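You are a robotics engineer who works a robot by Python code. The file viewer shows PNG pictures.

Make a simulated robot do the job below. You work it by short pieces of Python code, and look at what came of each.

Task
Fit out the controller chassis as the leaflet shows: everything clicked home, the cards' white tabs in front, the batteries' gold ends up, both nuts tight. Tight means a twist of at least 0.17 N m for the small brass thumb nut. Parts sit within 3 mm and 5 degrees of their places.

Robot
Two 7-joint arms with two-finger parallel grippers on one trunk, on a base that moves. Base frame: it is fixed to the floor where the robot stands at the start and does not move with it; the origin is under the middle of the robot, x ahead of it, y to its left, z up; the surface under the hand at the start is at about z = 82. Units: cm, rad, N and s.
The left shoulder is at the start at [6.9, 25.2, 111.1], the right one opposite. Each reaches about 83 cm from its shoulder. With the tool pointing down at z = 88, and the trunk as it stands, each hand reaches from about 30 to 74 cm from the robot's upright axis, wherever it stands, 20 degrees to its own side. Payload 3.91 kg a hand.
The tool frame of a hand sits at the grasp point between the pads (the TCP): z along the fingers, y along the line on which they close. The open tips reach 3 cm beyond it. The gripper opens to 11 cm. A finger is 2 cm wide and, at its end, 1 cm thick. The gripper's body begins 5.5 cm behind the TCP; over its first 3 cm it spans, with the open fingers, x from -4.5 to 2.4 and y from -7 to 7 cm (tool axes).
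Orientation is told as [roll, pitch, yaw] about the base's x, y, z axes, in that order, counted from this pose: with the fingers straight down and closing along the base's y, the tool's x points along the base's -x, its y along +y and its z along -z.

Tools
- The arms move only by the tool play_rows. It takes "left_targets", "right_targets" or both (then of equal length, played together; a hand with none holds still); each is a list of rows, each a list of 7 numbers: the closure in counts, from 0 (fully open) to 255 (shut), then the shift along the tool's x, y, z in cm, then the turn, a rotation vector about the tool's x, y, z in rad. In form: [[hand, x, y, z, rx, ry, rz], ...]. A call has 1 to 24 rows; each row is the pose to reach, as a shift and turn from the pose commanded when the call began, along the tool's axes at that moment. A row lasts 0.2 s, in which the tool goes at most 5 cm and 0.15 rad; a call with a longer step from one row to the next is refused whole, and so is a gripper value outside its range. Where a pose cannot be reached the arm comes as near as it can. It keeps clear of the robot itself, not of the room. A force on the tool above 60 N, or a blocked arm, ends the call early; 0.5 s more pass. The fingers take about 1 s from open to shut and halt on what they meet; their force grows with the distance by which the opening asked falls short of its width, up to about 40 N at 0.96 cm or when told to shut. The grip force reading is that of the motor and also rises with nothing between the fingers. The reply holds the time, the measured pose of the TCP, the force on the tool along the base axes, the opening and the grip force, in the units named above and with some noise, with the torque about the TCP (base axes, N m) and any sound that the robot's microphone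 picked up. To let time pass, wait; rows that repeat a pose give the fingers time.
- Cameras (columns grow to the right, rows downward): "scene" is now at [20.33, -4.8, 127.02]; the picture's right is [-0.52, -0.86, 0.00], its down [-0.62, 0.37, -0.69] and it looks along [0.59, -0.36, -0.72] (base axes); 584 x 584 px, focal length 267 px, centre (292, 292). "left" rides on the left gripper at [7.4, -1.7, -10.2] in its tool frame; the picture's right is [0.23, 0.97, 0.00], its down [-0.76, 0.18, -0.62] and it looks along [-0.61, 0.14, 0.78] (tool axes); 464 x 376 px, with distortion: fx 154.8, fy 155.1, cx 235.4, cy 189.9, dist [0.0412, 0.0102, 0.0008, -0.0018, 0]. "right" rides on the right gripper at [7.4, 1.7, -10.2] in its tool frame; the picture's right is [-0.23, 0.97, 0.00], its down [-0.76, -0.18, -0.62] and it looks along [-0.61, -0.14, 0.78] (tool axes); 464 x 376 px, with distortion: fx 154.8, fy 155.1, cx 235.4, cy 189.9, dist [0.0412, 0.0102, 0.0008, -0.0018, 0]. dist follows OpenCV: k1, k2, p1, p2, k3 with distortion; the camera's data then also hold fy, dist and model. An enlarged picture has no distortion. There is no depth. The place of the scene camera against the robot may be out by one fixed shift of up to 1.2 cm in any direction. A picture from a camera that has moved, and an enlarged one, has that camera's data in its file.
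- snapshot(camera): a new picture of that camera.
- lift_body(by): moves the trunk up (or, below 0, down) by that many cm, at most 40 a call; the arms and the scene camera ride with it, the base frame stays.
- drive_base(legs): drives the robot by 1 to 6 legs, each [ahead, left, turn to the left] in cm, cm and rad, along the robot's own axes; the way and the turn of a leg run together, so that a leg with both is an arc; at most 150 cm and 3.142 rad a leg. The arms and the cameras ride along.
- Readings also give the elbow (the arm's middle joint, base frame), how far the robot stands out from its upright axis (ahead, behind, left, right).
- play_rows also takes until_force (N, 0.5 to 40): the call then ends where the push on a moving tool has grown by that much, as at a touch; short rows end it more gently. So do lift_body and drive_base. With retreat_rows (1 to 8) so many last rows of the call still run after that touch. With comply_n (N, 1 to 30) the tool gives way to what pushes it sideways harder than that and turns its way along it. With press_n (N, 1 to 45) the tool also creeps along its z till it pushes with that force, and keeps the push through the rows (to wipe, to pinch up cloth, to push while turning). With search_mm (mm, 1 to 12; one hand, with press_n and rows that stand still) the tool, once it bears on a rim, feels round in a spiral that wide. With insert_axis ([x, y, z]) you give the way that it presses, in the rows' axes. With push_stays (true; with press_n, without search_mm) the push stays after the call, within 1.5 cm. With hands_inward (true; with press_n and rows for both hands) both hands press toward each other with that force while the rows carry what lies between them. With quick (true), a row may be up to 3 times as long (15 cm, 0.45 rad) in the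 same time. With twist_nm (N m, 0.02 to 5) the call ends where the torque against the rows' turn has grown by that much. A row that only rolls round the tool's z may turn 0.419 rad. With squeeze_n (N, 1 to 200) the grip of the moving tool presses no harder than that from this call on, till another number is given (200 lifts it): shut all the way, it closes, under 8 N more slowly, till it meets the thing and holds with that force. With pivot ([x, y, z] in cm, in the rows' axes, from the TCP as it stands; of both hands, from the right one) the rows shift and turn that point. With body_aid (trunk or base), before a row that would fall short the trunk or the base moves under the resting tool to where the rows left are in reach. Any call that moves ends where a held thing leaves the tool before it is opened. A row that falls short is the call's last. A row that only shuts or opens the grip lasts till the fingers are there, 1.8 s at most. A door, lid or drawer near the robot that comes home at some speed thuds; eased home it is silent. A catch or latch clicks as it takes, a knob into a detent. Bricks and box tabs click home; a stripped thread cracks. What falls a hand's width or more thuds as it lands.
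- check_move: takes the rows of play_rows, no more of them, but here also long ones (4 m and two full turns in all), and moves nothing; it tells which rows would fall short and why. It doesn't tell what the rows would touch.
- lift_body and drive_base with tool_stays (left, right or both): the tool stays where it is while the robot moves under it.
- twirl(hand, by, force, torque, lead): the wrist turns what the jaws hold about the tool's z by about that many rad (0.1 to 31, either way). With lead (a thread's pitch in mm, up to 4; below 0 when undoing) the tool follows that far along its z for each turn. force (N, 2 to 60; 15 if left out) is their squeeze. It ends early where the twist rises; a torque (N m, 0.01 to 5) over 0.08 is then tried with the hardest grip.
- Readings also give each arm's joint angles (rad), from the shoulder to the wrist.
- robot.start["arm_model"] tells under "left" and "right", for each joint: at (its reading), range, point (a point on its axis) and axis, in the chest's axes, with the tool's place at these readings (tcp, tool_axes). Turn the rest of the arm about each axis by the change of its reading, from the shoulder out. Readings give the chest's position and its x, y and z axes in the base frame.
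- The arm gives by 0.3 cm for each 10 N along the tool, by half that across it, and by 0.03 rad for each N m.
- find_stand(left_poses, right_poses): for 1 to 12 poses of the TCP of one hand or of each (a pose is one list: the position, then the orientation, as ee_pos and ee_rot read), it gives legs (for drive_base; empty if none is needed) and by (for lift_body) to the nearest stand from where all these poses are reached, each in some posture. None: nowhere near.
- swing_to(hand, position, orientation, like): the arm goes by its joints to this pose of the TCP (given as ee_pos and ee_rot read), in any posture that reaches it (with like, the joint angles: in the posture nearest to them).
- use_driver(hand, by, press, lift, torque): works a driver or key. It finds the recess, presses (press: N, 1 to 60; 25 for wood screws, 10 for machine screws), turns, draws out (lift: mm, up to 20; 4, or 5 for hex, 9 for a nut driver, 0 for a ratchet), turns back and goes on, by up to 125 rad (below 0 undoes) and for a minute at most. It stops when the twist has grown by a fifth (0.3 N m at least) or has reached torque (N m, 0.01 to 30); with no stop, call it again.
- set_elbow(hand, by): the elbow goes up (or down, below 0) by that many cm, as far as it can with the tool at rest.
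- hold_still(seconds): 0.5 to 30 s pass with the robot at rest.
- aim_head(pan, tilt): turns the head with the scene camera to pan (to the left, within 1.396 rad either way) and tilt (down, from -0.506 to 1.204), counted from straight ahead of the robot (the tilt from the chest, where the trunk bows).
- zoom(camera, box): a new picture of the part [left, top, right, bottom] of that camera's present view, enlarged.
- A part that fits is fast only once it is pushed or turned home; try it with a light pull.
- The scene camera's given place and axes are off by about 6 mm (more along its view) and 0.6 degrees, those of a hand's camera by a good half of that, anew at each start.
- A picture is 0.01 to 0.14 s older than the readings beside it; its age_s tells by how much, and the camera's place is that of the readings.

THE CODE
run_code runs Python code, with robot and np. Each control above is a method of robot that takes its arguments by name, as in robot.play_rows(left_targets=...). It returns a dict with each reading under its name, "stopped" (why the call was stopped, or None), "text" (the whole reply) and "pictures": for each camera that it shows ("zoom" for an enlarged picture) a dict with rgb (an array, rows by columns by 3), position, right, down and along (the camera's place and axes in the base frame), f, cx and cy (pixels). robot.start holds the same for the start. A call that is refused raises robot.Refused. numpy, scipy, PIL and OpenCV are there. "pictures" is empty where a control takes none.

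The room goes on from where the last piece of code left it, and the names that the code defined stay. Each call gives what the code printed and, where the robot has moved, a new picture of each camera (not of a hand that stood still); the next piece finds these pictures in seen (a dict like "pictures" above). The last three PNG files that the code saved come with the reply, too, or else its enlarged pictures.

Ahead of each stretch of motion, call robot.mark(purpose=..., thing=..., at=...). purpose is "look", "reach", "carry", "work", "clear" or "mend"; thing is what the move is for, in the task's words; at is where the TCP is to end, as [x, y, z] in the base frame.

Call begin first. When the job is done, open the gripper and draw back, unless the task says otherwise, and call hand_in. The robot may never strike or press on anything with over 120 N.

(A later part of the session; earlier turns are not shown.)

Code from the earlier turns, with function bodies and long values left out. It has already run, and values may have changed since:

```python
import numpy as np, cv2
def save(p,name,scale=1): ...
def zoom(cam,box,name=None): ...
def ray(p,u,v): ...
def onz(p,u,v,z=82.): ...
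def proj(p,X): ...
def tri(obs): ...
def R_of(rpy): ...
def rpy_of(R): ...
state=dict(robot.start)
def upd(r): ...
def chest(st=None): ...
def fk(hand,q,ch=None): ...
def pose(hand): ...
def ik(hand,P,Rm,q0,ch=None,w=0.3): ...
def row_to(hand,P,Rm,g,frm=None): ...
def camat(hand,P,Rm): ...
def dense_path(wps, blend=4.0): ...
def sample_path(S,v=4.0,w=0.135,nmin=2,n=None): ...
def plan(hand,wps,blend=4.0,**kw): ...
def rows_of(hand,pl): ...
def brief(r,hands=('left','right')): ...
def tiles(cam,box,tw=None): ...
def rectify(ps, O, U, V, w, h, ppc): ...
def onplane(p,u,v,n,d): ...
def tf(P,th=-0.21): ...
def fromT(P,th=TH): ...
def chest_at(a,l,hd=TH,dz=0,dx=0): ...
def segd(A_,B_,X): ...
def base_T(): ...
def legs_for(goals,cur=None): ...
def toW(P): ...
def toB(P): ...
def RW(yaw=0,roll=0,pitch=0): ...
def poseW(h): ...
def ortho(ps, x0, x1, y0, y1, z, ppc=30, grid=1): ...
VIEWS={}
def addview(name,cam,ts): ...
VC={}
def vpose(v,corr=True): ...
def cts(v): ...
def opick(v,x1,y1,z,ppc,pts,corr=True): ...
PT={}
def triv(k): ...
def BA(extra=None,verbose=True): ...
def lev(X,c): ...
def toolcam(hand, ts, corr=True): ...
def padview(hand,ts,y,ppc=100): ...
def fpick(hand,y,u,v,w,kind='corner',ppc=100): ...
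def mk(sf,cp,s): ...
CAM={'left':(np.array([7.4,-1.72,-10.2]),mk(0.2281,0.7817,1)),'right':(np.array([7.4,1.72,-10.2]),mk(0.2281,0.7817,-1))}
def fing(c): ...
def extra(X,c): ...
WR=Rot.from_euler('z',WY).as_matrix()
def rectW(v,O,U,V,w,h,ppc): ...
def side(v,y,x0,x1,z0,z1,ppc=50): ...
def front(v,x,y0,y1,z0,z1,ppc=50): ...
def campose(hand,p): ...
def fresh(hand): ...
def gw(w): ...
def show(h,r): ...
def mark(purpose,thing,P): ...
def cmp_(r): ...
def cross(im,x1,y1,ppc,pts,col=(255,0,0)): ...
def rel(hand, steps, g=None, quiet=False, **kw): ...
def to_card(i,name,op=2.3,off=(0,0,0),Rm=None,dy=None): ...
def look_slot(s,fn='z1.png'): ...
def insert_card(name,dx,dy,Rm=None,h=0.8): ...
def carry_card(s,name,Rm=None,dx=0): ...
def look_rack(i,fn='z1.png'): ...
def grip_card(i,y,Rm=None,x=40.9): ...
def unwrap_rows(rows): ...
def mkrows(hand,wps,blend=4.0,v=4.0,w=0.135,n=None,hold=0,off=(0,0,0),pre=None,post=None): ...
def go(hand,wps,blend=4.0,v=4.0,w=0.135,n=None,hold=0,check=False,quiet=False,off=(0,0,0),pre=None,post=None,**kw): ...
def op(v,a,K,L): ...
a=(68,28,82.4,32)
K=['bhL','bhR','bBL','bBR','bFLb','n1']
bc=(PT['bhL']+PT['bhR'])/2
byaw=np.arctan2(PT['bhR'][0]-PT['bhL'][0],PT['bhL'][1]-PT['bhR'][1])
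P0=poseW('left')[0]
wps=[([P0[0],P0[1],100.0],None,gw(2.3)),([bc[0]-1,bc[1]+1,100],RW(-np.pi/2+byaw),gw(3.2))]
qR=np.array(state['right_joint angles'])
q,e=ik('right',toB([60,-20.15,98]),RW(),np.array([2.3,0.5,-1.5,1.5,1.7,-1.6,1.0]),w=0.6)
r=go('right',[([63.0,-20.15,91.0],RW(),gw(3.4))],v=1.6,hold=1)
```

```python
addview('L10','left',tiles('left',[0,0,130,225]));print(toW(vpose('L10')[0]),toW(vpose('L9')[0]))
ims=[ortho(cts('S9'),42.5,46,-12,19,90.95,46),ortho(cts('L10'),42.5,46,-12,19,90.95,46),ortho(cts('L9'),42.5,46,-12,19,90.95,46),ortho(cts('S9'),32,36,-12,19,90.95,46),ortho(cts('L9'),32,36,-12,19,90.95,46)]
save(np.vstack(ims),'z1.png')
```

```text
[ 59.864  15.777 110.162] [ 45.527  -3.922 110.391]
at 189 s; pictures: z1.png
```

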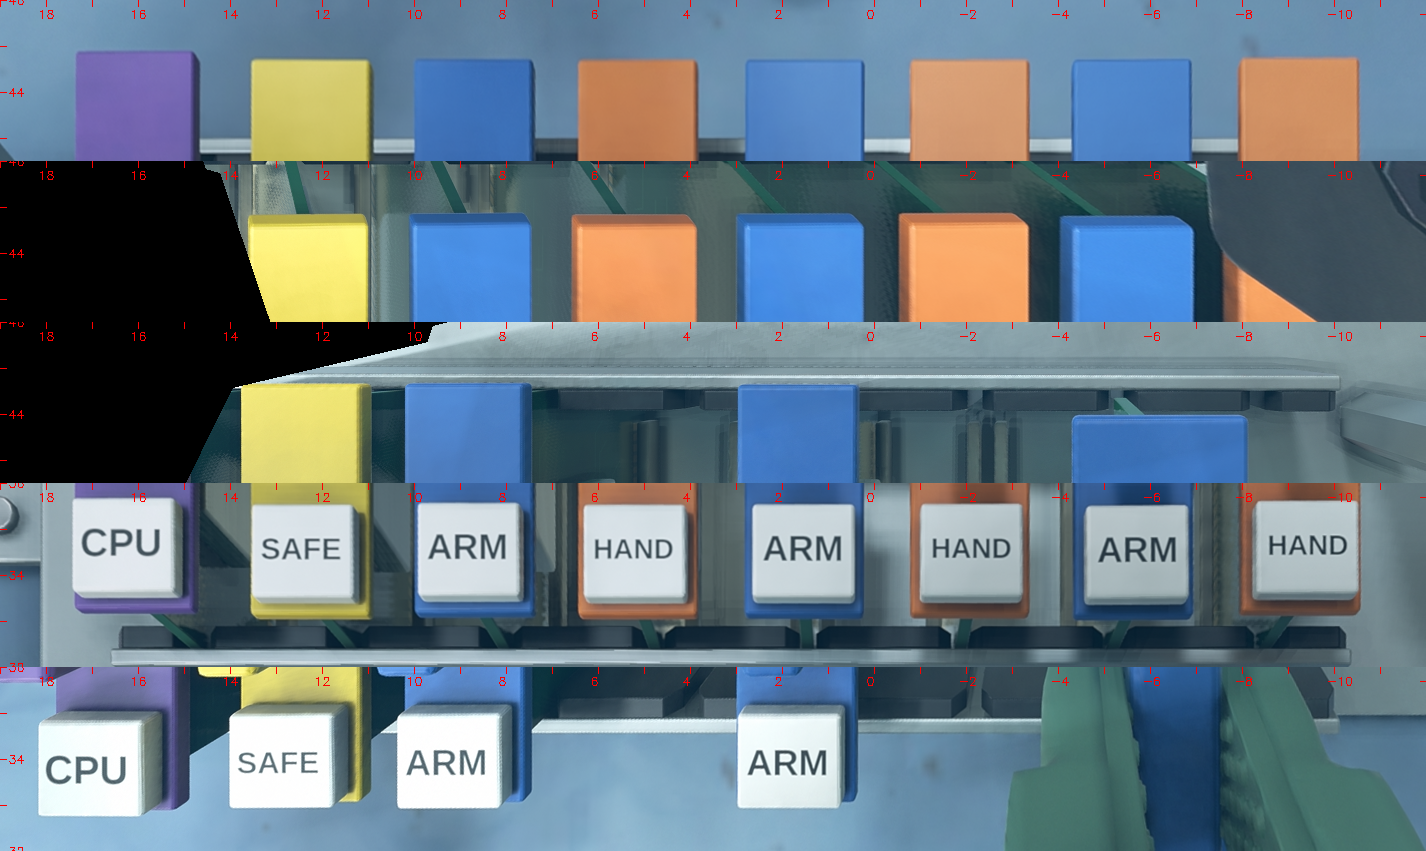

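```python
mark('mend','purple CPU card',[38.92,15.97,94.6])
r=go('left',[([41,15.5,100.3],RW(-0.1),gw(2.4)),([38.92,15.97,97.2],RW())],blend=2.0,v=3.6)
r=go('left',[([38.92,15.97,96.6],RW()),([38.92,15.97,94.65],)],v=1.2,blend=0.2,until_force=7)
if not r['stopped']:
    r=rel('left',[[0,0,0,255]]*2)
    r=rel('left',[[0,0,-0.2*(i+1)] for i in range(6)]+[[0,0,-1.2]],until_force=28)
    fresh('left');print(poseW('left'))
addview('Sa','scene',tiles('scene',[140,280,260,400]))
save(np.vstack([ortho(cts('Sa'),42.5,46,4,19,90.95,60),ortho(cts('Sa'),32,36,4,19,90.95,60)]),'z1.png')
```

```text
t 192.5 left W [38.97 15.76 97.15] rpy [-0.001  0.002 -0.001] F [-0.118  0.078  0.2  ] M [ 0.004  0.031 -0.02 ] w 2.41 gf 0.2 | stopped: None
   cam-pose [38.876 15.813 96.911] [-0.002  0.002 -0.002]
t 194.0 left W [38.97 16.   95.04] rpy [-0.001  0.001 -0.001] F [-1.02  -0.006  0.1  ] M [-0.006 -0.022 -0.03 ] w 2.41 gf 0.2 | stopped: None
   cam-pose [38.872 16.028 94.861] [-0.001  0.002 -0.004]
t 194.8 left W [38.94 15.98 95.03] rpy [-0.001 -0.007 -0.004] F [-0.057 -0.216  1.1  ] M [-0.039 -0.008  0.   ] w 1.11 gf 40.6 | stopped: None
t 196.4 left W [38.79 15.89 94.66] rpy [-0.001 -0.009 -0.004] F [-0.986  0.818 22.1  ] M [ 0.089  0.161 -0.01 ] w 1.11 gf 40.4 | stopped: None
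(array([38.906, 15.923, 94.487]), array([-0.006, -0.009, -0.002]))
at 196 s; pictures: scene, left, z1.png
```

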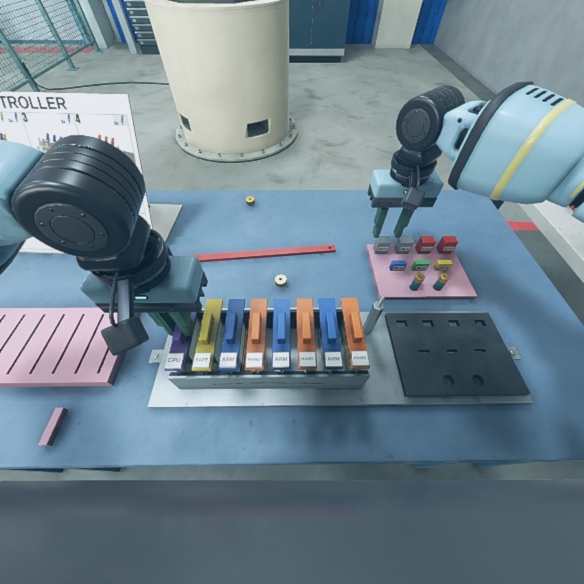

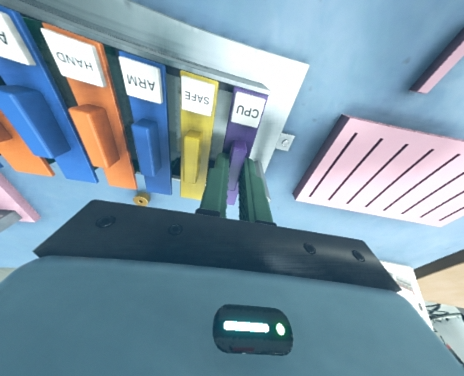

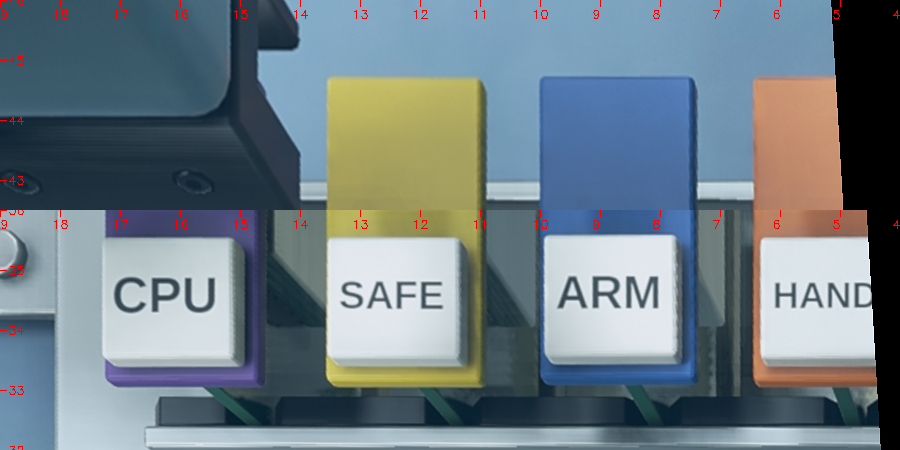

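```python
r=rel('left',[[0,0,0.6],[0,0,1.0],[0,0,1.15],[0,0,1.15],[0,0,1.15]]);print(r.get('left_mean force'));fresh('left');print(poseW('left'))
addview('Sa','scene',tiles('scene',[140,280,260,400]))
save(np.vstack([ortho(cts('Sa'),42.5,46,4,19,90.95,60),ortho(cts('Sa'),32,36,4,19,90.95,60)]),'z1.png')
```

```text
t 198.1 left W [38.81 15.9  94.67] rpy [-0.003 -0.007 -0.004] F [-0.824  0.034 -4.3  ] M [-0.066 -0.075 -0.02 ] w 1.11 gf 39.8 | stopped: None
[0.58, 0.42, -0.96]
(array([38.927, 15.925, 94.502]), array([-0.006, -0.007, -0.002]))
at 198 s; pictures: scene, z1.png
```

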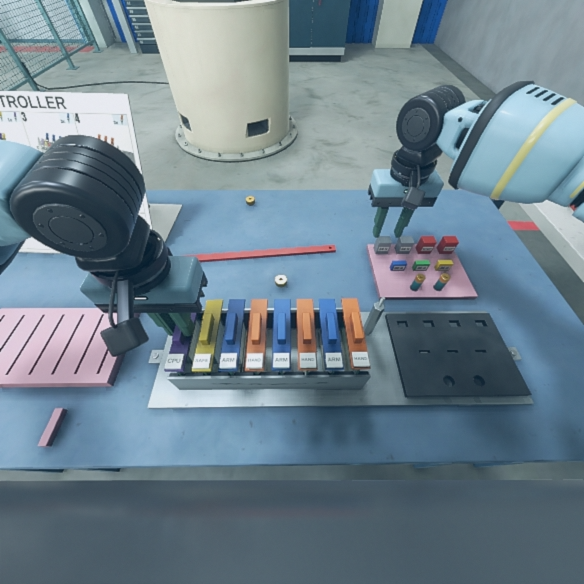

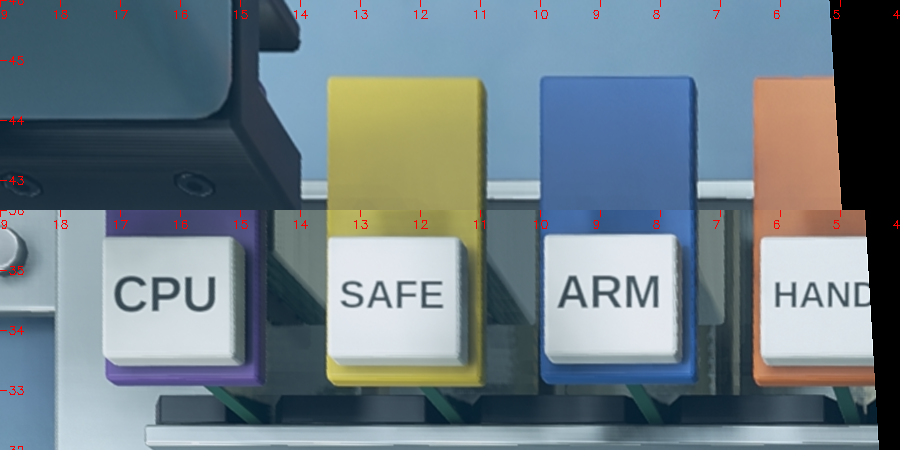

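```python
r=rel('left',[[0,0,0.15]]*4);print(r.get('left_mean force'));fresh('left');print(poseW('left'))
addview('Sa','scene',tiles('scene',[140,280,260,400]))
save(np.vstack([ortho(cts('Sa'),42.5,46,4,19,90.95,60),ortho(cts('Sa'),32,36,4,19,90.95,60)]),'z1.png')
```

```text
t 198.9 left W [39.02 16.01 94.8 ] rpy [-0.003 -0.003 -0.002] F [-1.469 -0.303 -7.8  ] M [-0.067  0.078 -0.02 ] w 1.11 gf 40.0 | stopped: None
[0.46, 0.68, -6.87]
(array([39.044, 16.068, 94.675]), array([-0.003, -0.003, -0.003]))
at 199 s; pictures: scene, z1.png
```

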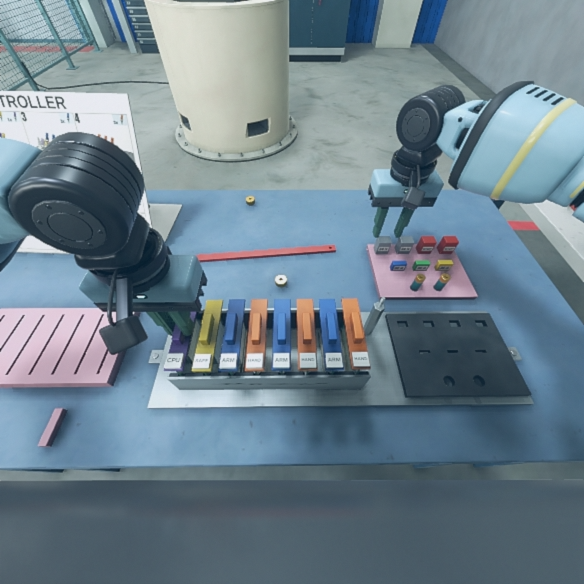

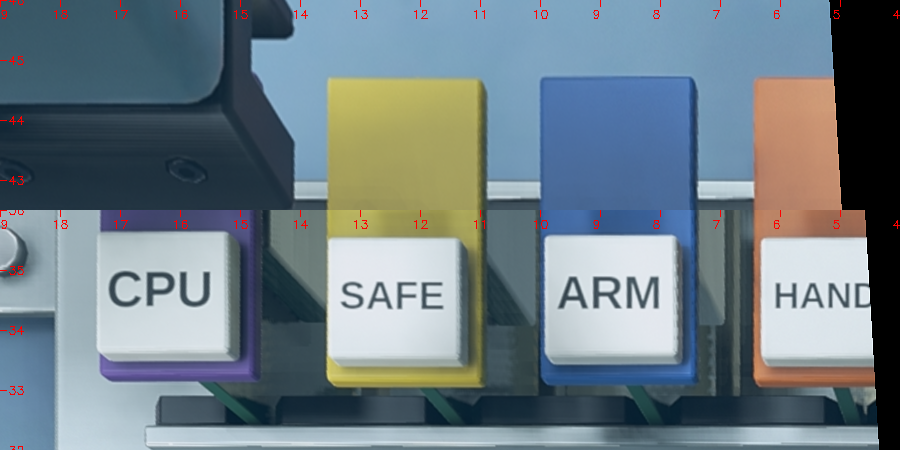

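```python
mark('mend','purple CPU card',[38.95,15.97,94.6])
r=rel('left',[[0,0,0.45*(i+1)] for i in range(5)],until_force=14)
fresh('left');print(poseW('left'))
if not r['stopped']:
    z=r['left_ee_pos'][2];d=z-93.85;n=int(np.ceil(d/0.5))
    r=rel('left',[[0,0,-d*(i+1)/n] for i in range(n)],until_force=35);fresh('left');print(poseW('left'))
```

```text
t 200.4 left W [39.06 15.85 97.58] rpy [ 0.002 -0.002  0.   ] F [-0.868  0.74  -6.6  ] M [ 0.115  0.085 -0.03 ] w 1.11 gf 40.2 | stopped: None
(array([38.967, 15.857, 97.442]), array([ 0.002, -0.004, -0.003]))
t 202.5 left W [38.98 15.9  94.75] rpy [-0.002 -0.005 -0.003] F [-3.988  1.015 14.3  ] M [ 0.072  0.148 -0.01 ] w 1.11 gf 40.4 | stopped: None
(array([38.904, 15.913, 94.591]), array([-0.003, -0.009, -0.001]))
at 202 s; pictures: scene
```

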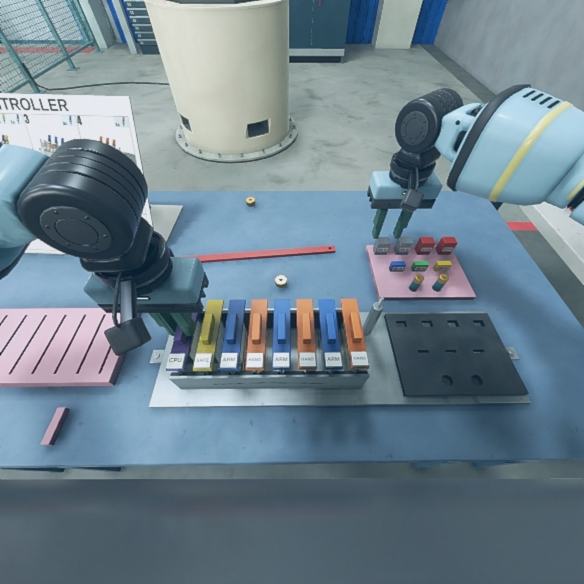

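```python
r=rel('left',[[0,0,0.8],[0,0,1.8],[0,0,3.0],[0,0,4.2],[0,0,5.4],[0,0,6.4],[0,0,6.9],[0,0,6.9],[0,0,6.9]],until_force=34)
fresh('left');print(poseW('left'));look_slot(1)
```

```text
t 206.5 left W [ 39.18  15.87 100.4 ] rpy [-0.002 -0.005 -0.003] F [ 1.023 -0.504 -1.7  ] M [0.051 0.    0.01 ] w 1.11 gf 39.5 | stopped: None
  | heard: pop
(array([ 38.998,  16.061, 100.36 ]), array([ 0.   , -0.005, -0.003]))
cams [ 31.943  14.582 110.074] [ 20.528   0.418 126.175]
at 207 s; pictures: scene, left, z1.png
```

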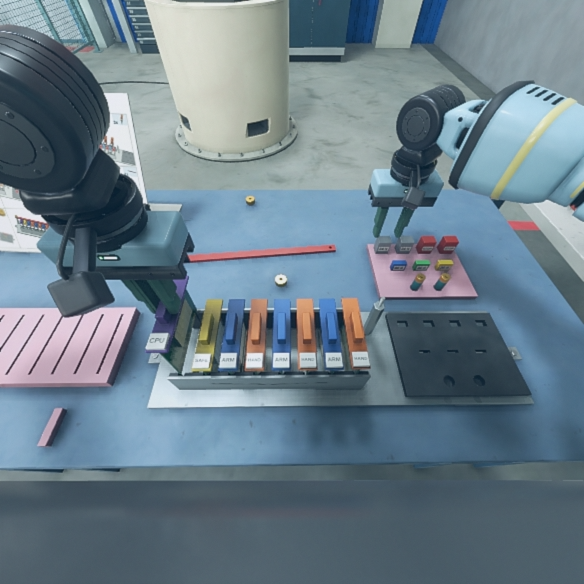

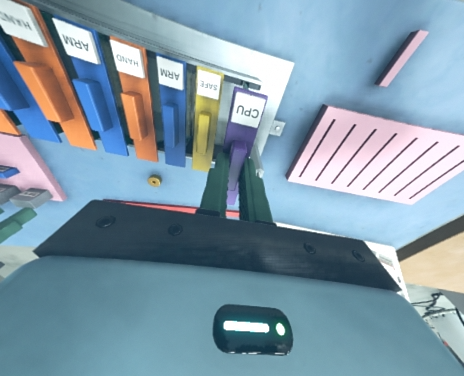

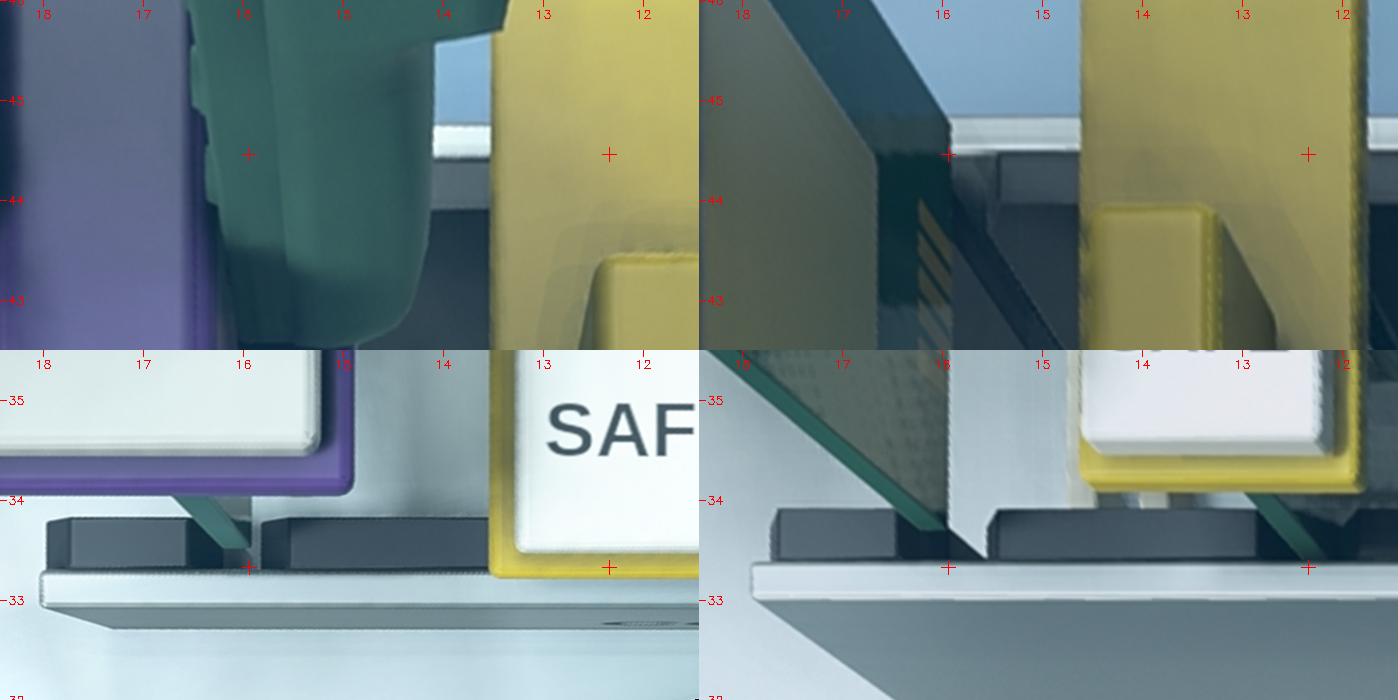

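```python
fresh('left');P0=poseW('left')[0];x,y=P0[0]-0.08,P0[1]-0.03
mark('mend','purple CPU card',[x,y,94.6])
r=go('left',[([x,y,P0[2]-0.15],RW()),([x,y,P0[2]-1.5],)],v=0.5,blend=0.1,until_force=7)
if not r['stopped']:
    d=r['left_ee_pos'][2]-93.7;n=int(np.ceil(d/0.55))
    r=rel('left',[[0,0,-d*(i+1)/n] for i in range(n)],until_force=35);fresh('left');print(poseW('left'))
    if 'snap' in r['text'] and not r['stopped']:
        up=(r['left_contact_force'][2]+5.5)/24
        r=rel('left',[[0,0,up*0.6],[0,0,up],[0,0,up],[0,0,up]]);print('pull',r.get('left_mean force'));fresh('left');print(poseW('left'))
addview('Sa','scene',tiles('scene',[140,280,260,400]))
save(np.vstack([ortho(cts('Sa'),42.5,46,4,19,90.95,60),ortho(cts('Sa'),32,36,4,19,90.95,60)]),'z1.png')
```

```text
t 207.8 left W [39.06 15.86 98.95] rpy [ 0.001 -0.002  0.004] F [ 1.682  0.756 -0.9  ] M [ 0.059 -0.09  -0.01 ] w 1.11 gf 39.8 | stopped: None
   cam-pose [39.043 15.899 98.759] [0.002 0.001 0.005]
t 210.3 left W [38.94 15.83 94.8 ] rpy [-0.001 -0.006  0.006] F [-2.119  3.341 25.4  ] M [ 0.141 -0.042 -0.06 ] w 1.11 gf 40.5 | stopped: None
  | heard: snap
(array([38.845, 15.98 , 94.582]), array([-0.   , -0.007,  0.005]))
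t 211.1 left W [38.98 15.89 94.83] rpy [-0.005 -0.004  0.003] F [  0.624  -2.526 -10.1  ] M [-0.089 -0.263 -0.06 ] w 1.11 gf 40.0 | stopped: None
pull [-0.21, 2.5, -9.04]
(array([38.982, 16.045, 94.539]), array([-0.006, -0.004,  0.004]))
at 211 s; pictures: scene, left, z1.png
```

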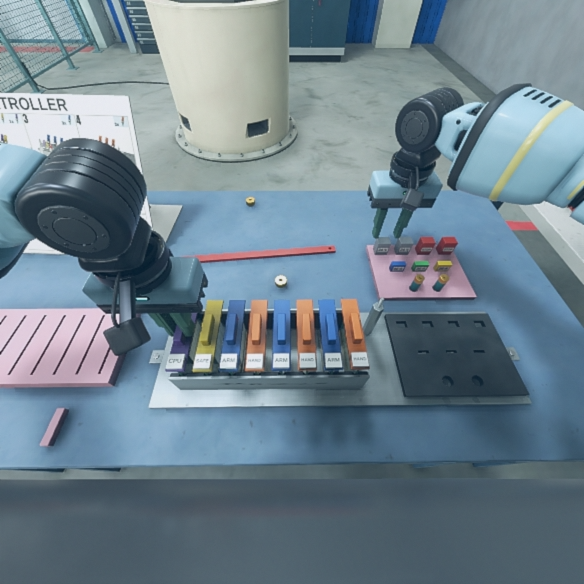

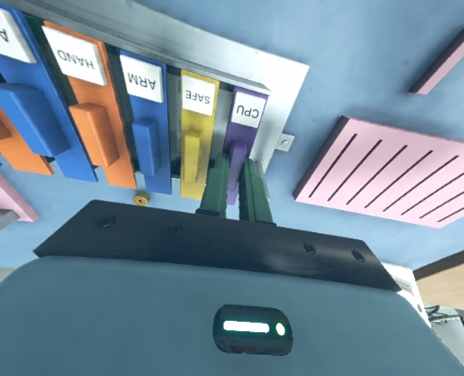

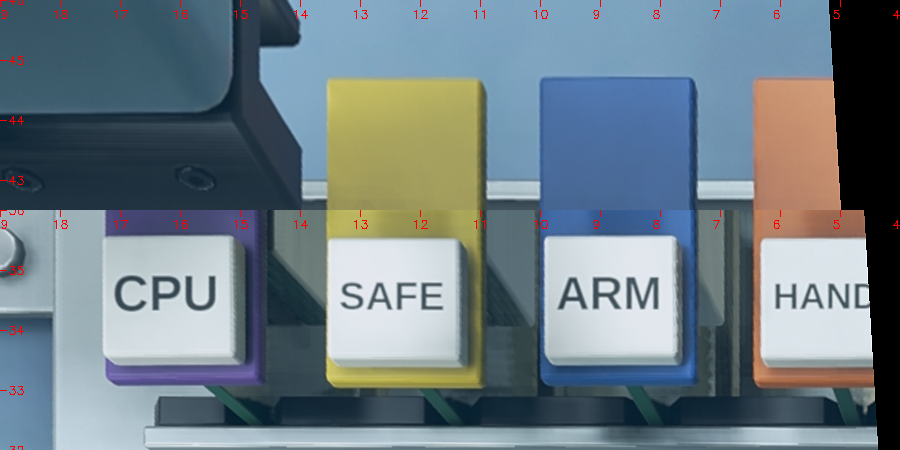

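```python
fresh('left');P0=poseW('left')[0]
wps=[([P0[0],P0[1],100.0],None,gw(2.3)),([bc[0]-1,bc[1]+1,100],RW(-np.pi/2+byaw),gw(3.2))]
mark('clear','purple CPU card',wps[-1][0])
r=go('left',wps,blend=2.5,v=3.6,pre=[gw(2.3)],off=(0,0,0.35))
def look_part(z,x,y,fn='z1.png',hand='right',half=3.5,ppc=90):
    fresh(hand);addview('Ra',hand,tiles(hand,[170,95,300,205]));P=poseW(hand)[0]
    im=ortho(cts('Ra'),x-half,x+half,y-half-1,y+half+1,z,ppc);cross(im,x+half,y+half+1,ppc,[(x,y)]);cross(im,x+half,y+half+1,ppc,[P[:2]],(255,255,0));save(im,fn);print('tcp',P)
look_part(86.55,63,-20.15)
```

```text
t 214.6 left W [ 62.01   8.85 100.01] rpy [-0.008  0.009 -1.478] F [-0.257  0.253 -0.4  ] M [ 0.035 -0.023  0.02 ] w 3.09 gf 0.0 | stopped: None
   cam-pose [62.109  8.844 99.868] [-0.007  0.011 -1.479]
tcp [ 63.134 -20.204  91.144]
at 215 s; pictures: scene, left, z1.png
```

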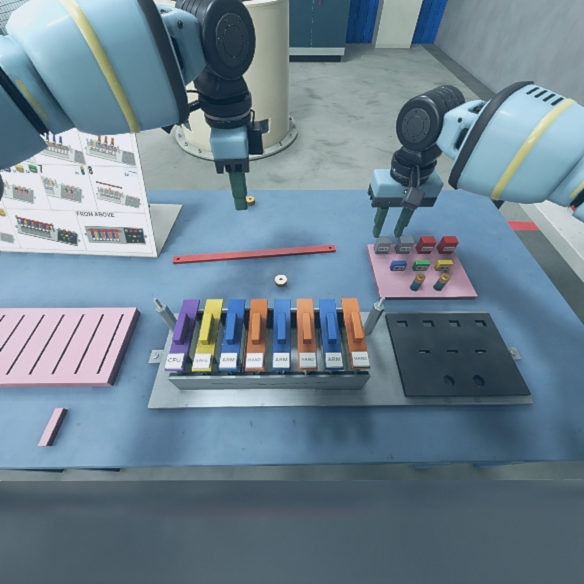

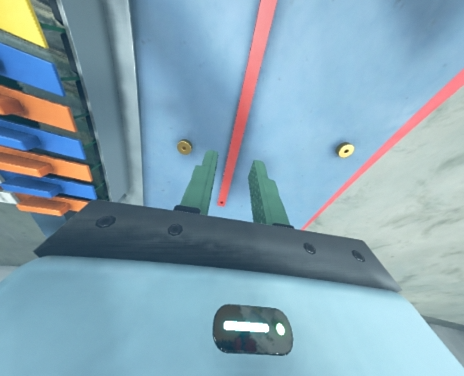

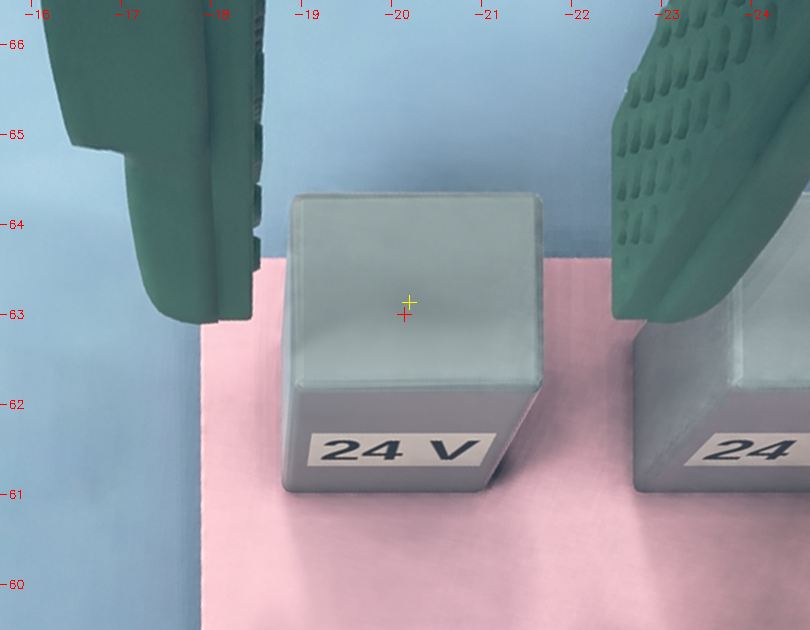

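```python
LAST={}
def upd(r):
    for k,v in r.items():
        if k!='pictures': state[k]=v;LAST[k]=v
    return r
for k in ('left_ee_pos','left_ee_rot','right_ee_pos','right_ee_rot'): LAST[k]=r[k]
def fresh(hand):
    state[hand+'_ee_pos']=LAST[hand+'_ee_pos'];state[hand+'_ee_rot']=LAST[hand+'_ee_rot']
def addhand(name,hand,box):
    # camera placed from the TCP reading (steadier than the picture's own place)
    ts=tiles(hand,box);addview(name,hand,ts);fresh(hand);P,Rm=pose(hand);t,A_=CAM[hand]
    Pc,Rc=campose(hand,ts[0]);VC.pop(name,None)
    VIEWS[name]['p']=P+Rc@t;VIEWS[name]['dcam']=(Pc-P)@WR
fresh('right');print(poseW('right'))
RX=44.05;RYs=[-20.16-4.8*k for k in range(4)];FX=38.66;FYs=[-22.56-4.8*k for k in range(3)];BX=33.68;BYs=[-24.96,-29.77]
def grip_part(x,y,z,name,hand='right'):
    mark('reach',name,[x,y,z]);fresh(hand);z0=poseW(hand)[0][2]
    r=go(hand,[([x,y,z0-0.5],RW()),([x,y,z],)],v=1.3,blend=0.3,until_force=6)
    if r['stopped']: return r
    return rel(hand,[[0,0,0,255]]*2)
r=grip_part(63.15,-20.2,87.8,'grey 24 V relay');ZG=poseW('right')[0][2]
addhand('Rg','right',[170,95,300,205]);print(VIEWS['Rg']['dcam'])
save(np.hstack([ortho(cts('Rg'),59.5,66.5,-24,-16,z,90) for z in(86.55,83.0)]),'z1.png')
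```

```text
(array([ 63.209, -20.196,  91.08 ]), array([-0.005, -0.002,  0.   ]))
t 216.4 right W [ 63.04 -20.08  87.81] rpy [ 0.004 -0.001 -0.001] F [ 0.648 -0.172  0.4  ] M [ 0.002 -0.01  -0.01 ] w 3.39 gf 0.0 | stopped: None
   cam-pose [ 63.042 -20.078  87.81 ] [ 0.004 -0.001 -0.001]
t 217.2 right W [ 63.03 -20.21  87.77] rpy [ 0.002 -0.001 -0.001] F [-0.149 -1.256  0.7  ] M [-0.045 -0.03   0.02 ] w 2.67 gf 39.8 | stopped: None
[ 0.061 -0.051 -0.055]
at 217 s; pictures: scene, right, z1.png
```

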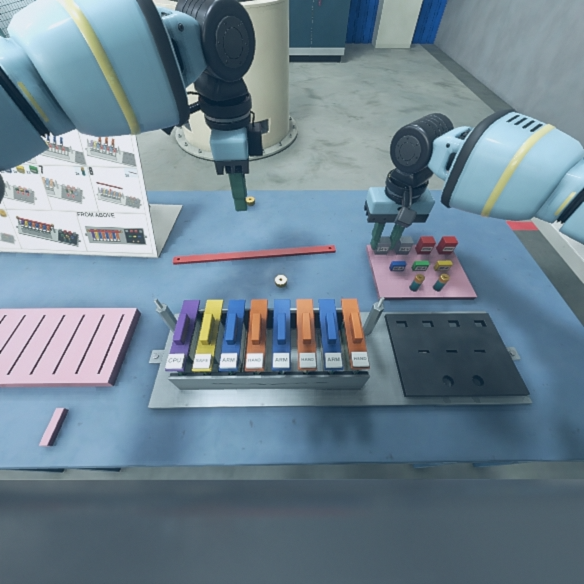

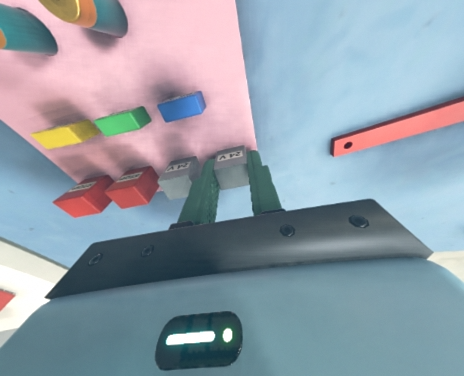

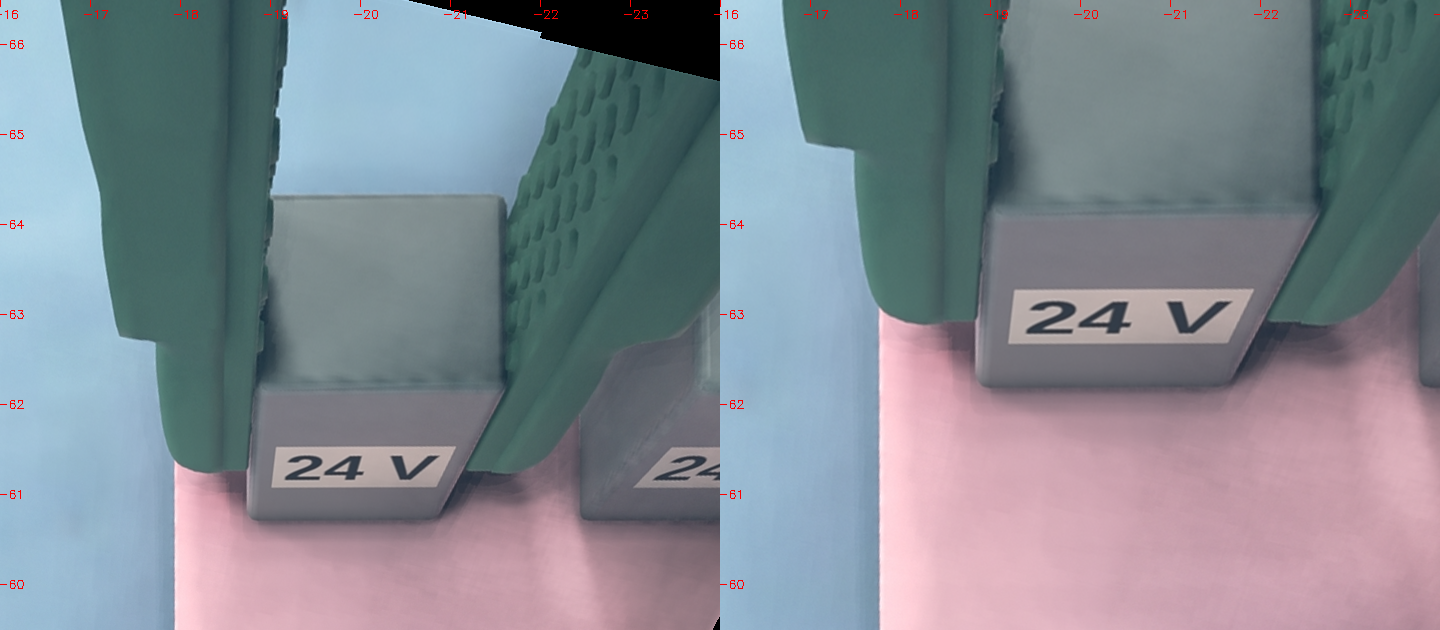

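```python
def carry_part(x,y,zh,name,zt=93.3,hand='right'):
    fresh(hand);P0=poseW(hand)[0]
    wps=[([P0[0],P0[1],zt],None,255),([x,y,zt],RW()),([x,y,zh],)]
    mark('carry',name,wps[-1][0]);return go(hand,wps,blend=1.8,v=3.0,hold=2)
def look_sock(x,y,zb,fn='z1.png'):
    addhand('Ra','right',[130,40,330,200]);print('dcam',VIEWS['Ra']['dcam'],'cam',toW(vpose('Ra')[0]),'zb',zb)
    c=proj(cts('S8')[0]|dict(f=267.3,cx=292,cy=292),toB([x,y,85]))[0]
    addview('Sa','scene',tiles('scene',[c[0]-35,c[1]-35,c[0]+35,c[1]+35]));print('scene',toW(vpose('Sa')[0]))
    ims=[]
    for v,z in(('Ra',83.65),('Ra',zb),('Sa',83.65)):
        ims.append(cross(ortho(cts(v),x-3,x+2.5,y-2.4,y+2.4,z,100),x+2.5,y+2.4,100,[(x,y)]))
    big=ortho(cts('Ra'),32,46,-38,-14,83.65,60)
    cross(big,46,-14,60,[(FX+s*0.25,yy+t*0.95) for yy in FYs for s in(-1,1) for t in(-1,1)]+[(RX+s*0.635,yy+t*0.95) for yy in RYs for s in(-1,1) for t in(-1,1)]+[(BX,yy) for yy in BYs])
    save(np.vstack([np.hstack(ims)[:,:1440],big[:,:1440]]) if np.hstack(ims).shape[1]>=1440 else np.hstack(ims),fn)
r=carry_part(RX-0.1,RYs[0],90.1,'grey 24 V relay')
look_sock(RX,RYs[0],83.0+poseW('right')[0][2]-ZG)
```

```text
t 219.9 right W [ 44.14 -20.11  90.01] rpy [ 0.004 -0.001 -0.001] F [-0.257  0.253  0.2  ] M [0.008 0.012 0.   ] w 2.67 gf 39.8 | stopped: None
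   cam-pose [ 44.138 -20.111  90.01 ] [ 0.004 -0.001 -0.001]
dcam [-0.106 -0.005 -0.087] cam [ 37.406 -18.371  99.538] zb 85.24
scene [ 20.375   0.417 126.615]
at 220 s; pictures: scene, right, z1.png
```

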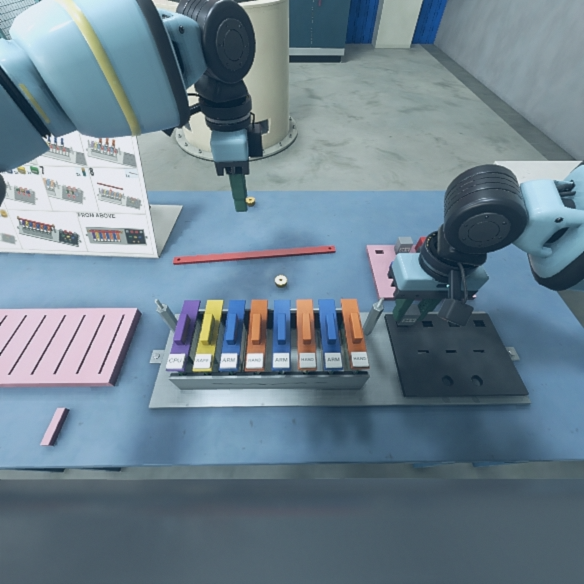

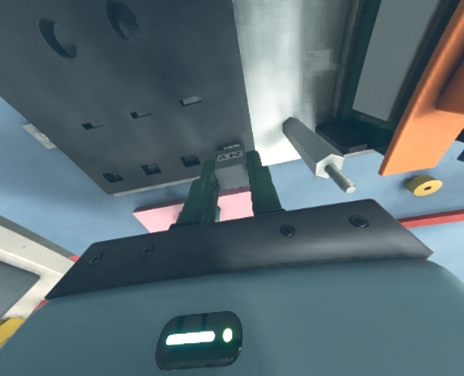

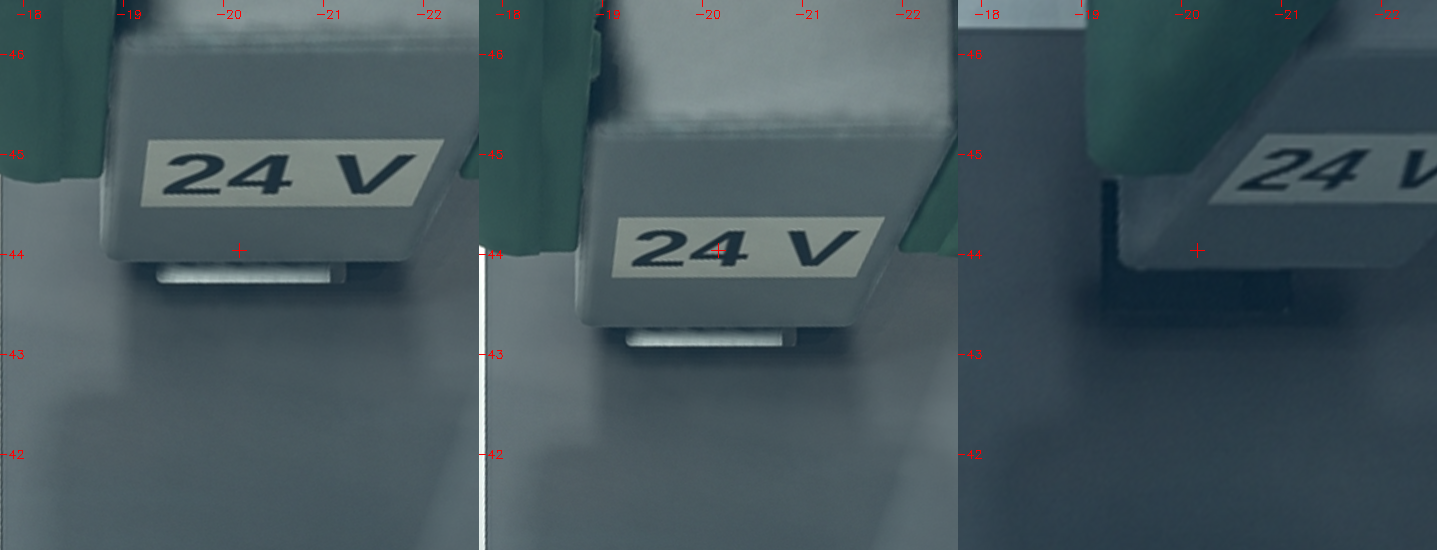

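```python
def seat_part(name,dx,dy,zs,hand='right',over=0.65):
    fresh(hand);P0=poseW(hand)[0];d=P0[2]-(zs+0.45);n=max(2,int(np.ceil(d/0.3)))
    mark('carry',name,[P0[0]+dx,P0[1]+dy,zs])
    st=[[dx,dy,-0.1]]+[[dx,dy,-0.1-(d-0.1)*(i+1)/n] for i in range(n)]
    r=rel(hand,st,until_force=6)
    z=r[hand+'_ee_pos'][2];print('above seat',z-zs)
    if z-zs>0.75: return r
    mark('work',name,[P0[0]+dx,P0[1]+dy,zs])
    d=z-zs+over;n=int(np.ceil(d/0.3))
    r=rel(hand,[[0,0,-d*(i+1)/n] for i in range(n)],until_force=30);print('above seat',r[hand+'_ee_pos'][2]-zs)
    return r
r=seat_part('grey 24 V relay',-0.01,-0.13,ZG+0.67)
```

```text
t 221.3 right W [ 43.96 -20.24  89.01] rpy [ 0.007 -0.006  0.001] F [0.665 0.239 4.   ] M [ 0.053 -0.06   0.   ] w 2.67 gf 39.8 | stopped: None
above seat 0.5700000000000074
t 222.5 right W [ 43.9  -20.19  88.37] rpy [ 0.003 -0.007 -0.002] F [ 1.66  -2.108 16.   ] M [-0.081  0.096  0.06 ] w 2.67 gf 39.7 | stopped: None
  | heard: snap
above seat -0.06999999999999318
at 223 s; pictures: scene, right
```

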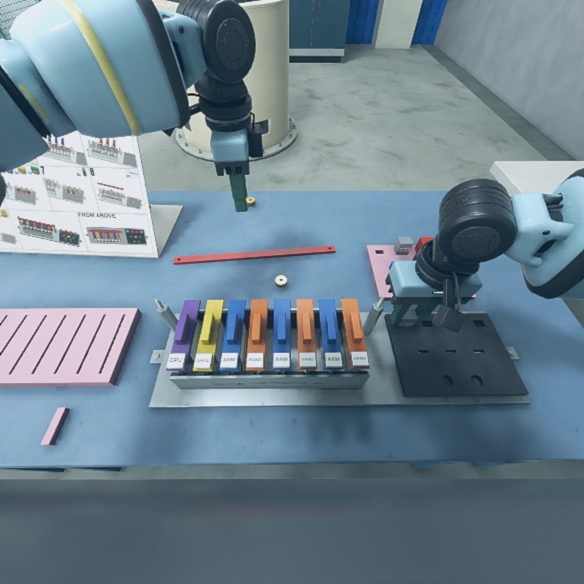

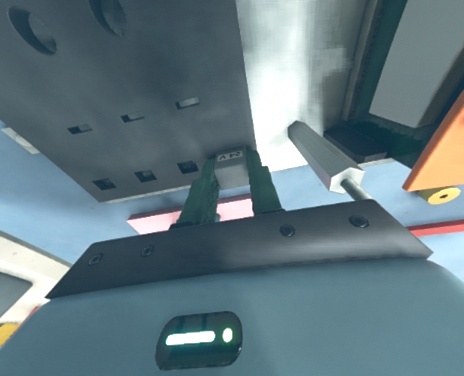

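```python
def pull(r,hand='right',tgt=2.5,k=28):
    z0=r[hand+'_ee_pos'][2];up=(r[hand+'_contact_force'][2]+tgt)/k
    r=rel(hand,[[0,0,up*0.6],[0,0,up],[0,0,up],[0,0,up]]);print('pull',r.get(hand+'_mean force'),'moved %.2f'%(r[hand+'_ee_pos'][2]-z0));return r
r=pull(r)
```

```text
t 223.4 right W [ 43.9  -20.19  88.37] rpy [ 0.005 -0.006  0.001] F [2.86  0.488 2.6  ] M [-0.043 -0.09   0.02 ] w 2.67 gf 40.5 | stopped: None
pull [-2.2, 0.41, 2.56] moved 0.00
at 223 s; pictures: scene
```

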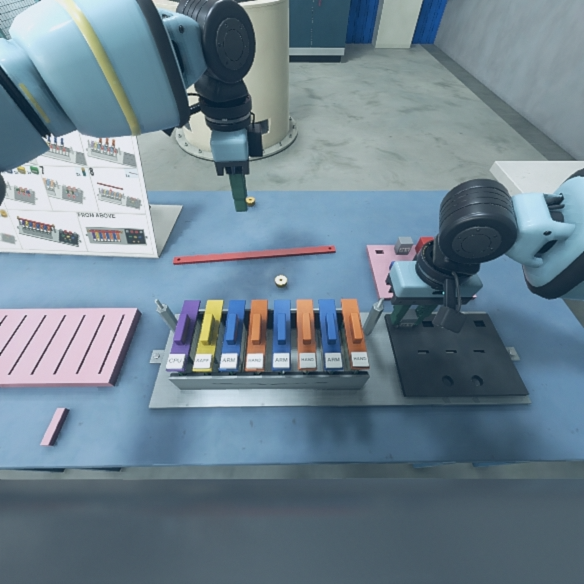

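```python
z0=r['right_ee_pos'][2]
r=rel('right',[[0,0,0.2]]*3);print(r.get('right_mean force'),r['right_ee_pos'][2]-z0)
def to_part(x,y,zh,op,op_rel,name,zt=93.0,off=(0,0,0.1),hand='right'):
    fresh(hand);P0=poseW(hand)[0]
    wps=[([P0[0],P0[1],zt],None,gw(op_rel)),([x,y,zt],RW(),gw(op)),([x,y,zh],)]
    mark('reach',name,[x,y,zh-3]);return go(hand,wps,blend=2.0,v=3.2,pre=[gw(op_rel)],off=off,hold=1)
def look_part(z,x,y,fn='z1.png',hand='right',half=3.0,ppc=90):
    addhand('Ra',hand,[170,95,300,205]);P=poseW(hand)[0]
    im=ortho(cts('Ra'),x-half,x+half,y-half-1,y+half+1,z,ppc);cross(im,x+half,y+half+1,ppc,[P[:2]],(255,255,0));save(im,fn);print('tcp',P,'dcam',VIEWS['Ra']['dcam'])
if r['right_ee_pos'][2]-z0<0.08:
    r=to_part(63.2,-29.8,90.8,3.4,3.4,'red STOP relay');look_part(86.55,63.1,-29.8)
```

```text
t 224.1 right W [ 43.9  -20.19  88.38] rpy [ 0.005 -0.006 -0.001] F [ 2.965 -0.511 -4.   ] M [ 0.008 -0.09   0.03 ] w 2.67 gf 40.3 | stopped: None
[-3.02, 0.77, -2.85] 0.009999999999990905
t 227.0 right W [ 63.22 -29.88  90.86] rpy [-0.002  0.007  0.001] F [ 0.354 -0.233 -0.1  ] M [-0.002  0.01   0.01 ] w 3.38 gf 0.0 | stopped: None
   cam-pose [ 63.218 -29.885  90.86 ] [-0.002  0.007  0.001]
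tcp [ 63.218 -29.885  90.86 ] dcam [-0.051  0.011 -0.152]
at 227 s; pictures: scene, right, z1.png
```

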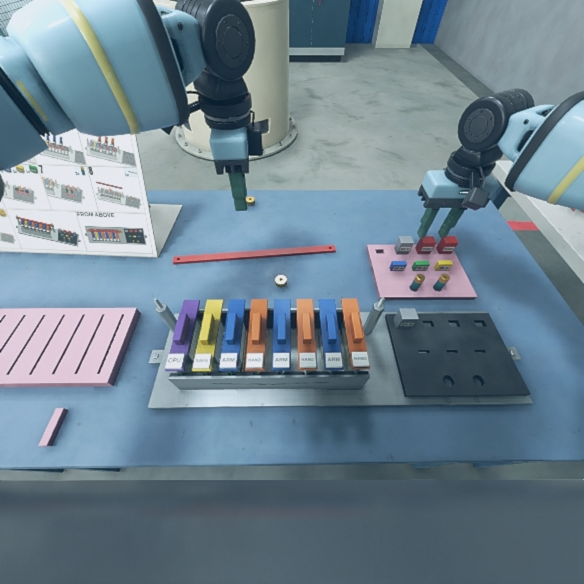

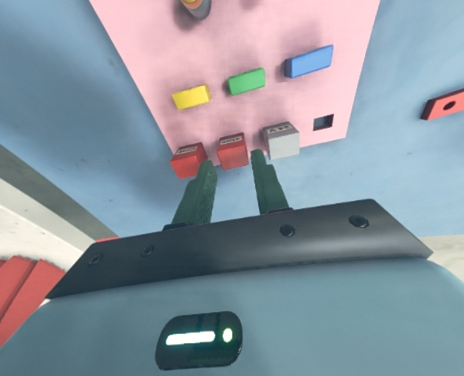

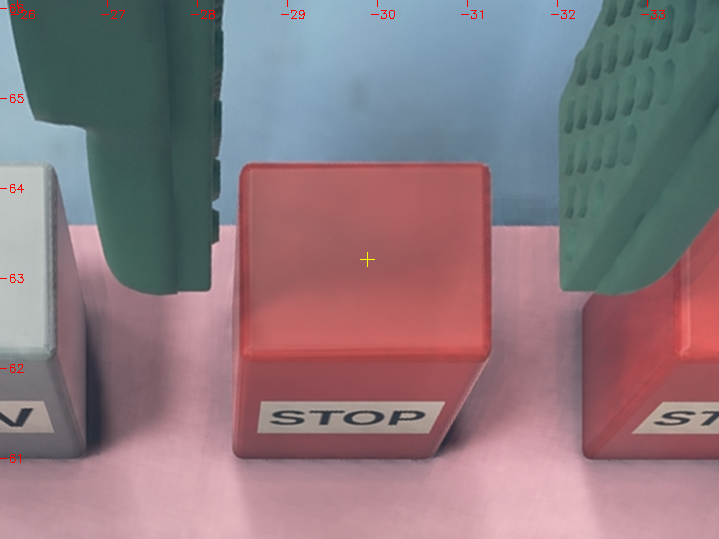

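```python
def look_sock(x,y,zb,fn='z1.png'):
    addhand('Ra','right',[170,95,300,200]);print('dcam',VIEWS['Ra']['dcam'],'cam',toW(vpose('Ra')[0]),'zb',zb)
    c=proj(cts('S8')[0]|dict(f=267.3,cx=292,cy=292),toB([x,y,85]))[0]
    addview('Sa','scene',tiles('scene',[c[0]-35,c[1]-35,c[0]+35,c[1]+35]));print('scene',toW(vpose('Sa')[0]))
    ims=[]
    for v,z in(('Ra',83.65),('Ra',zb),('Sa',83.65)):
        im=ortho(cts(v),x-2.5,x+2.5001,y-2.4,y+2.4001,z,100,grid=0).astype(float)
        im=np.ascontiguousarray(np.clip(255*(im/max(np.percentile(im,97),1))**0.8,0,255).astype(np.uint8))
        ims.append(cross(im,x+2.5,y+2.4,100,[(x,y)]))
    save(np.hstack(ims),fn);print('panels 480 wide, nominal centre at (240,250), 100 px/cm')
r=grip_part(63.2,-29.85,87.8,'red STOP relay');ZG=poseW('right')[0][2];P0=poseW('right')[0]
if not r['stopped'] and 2.5<r['right_gripper_width']<2.8:
    r=carry_part(44.12+(P0[0]-63.25),RYs[1]-0.05,90.1,'red STOP relay')
    look_sock(RX,RYs[1],83.0+poseW('right')[0][2]-ZG)
```

```text
t 228.6 right W [ 63.26 -29.9   87.82] rpy [-0.001 -0.003 -0.001] F [ 0.297 -0.449 -0.1  ] M [ 0.014 -0.018 -0.01 ] w 3.38 gf 0.1 | stopped: None
   cam-pose [ 63.262 -29.896  87.82 ] [-0.001 -0.003 -0.001]
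t 229.4 right W [ 63.21 -29.8   87.79] rpy [-0.001 -0.003 -0.001] F [-0.253 -0.257  1.1  ] M [ 0.018 -0.037 -0.01 ] w 2.69 gf 39.8 | stopped: None
t 232.1 right W [ 44.05 -24.87  90.1 ] rpy [-0.001 -0.003 -0.001] F [ 0.02  -0.098 -0.4  ] M [-0.01   0.049  0.02 ] w 2.69 gf 39.7 | stopped: None
   cam-pose [ 44.048 -24.867  90.1  ] [-0.001 -0.003 -0.001]
dcam [ 0.065 -0.028 -0.027] cam [ 37.291 -23.067  99.6  ] zb 85.30999999999999
scene [ 20.465   0.425 126.345]
panels 480 wide, nominal centre at (240,250), 100 px/cm
at 232 s; pictures: scene, right, z1.png
```

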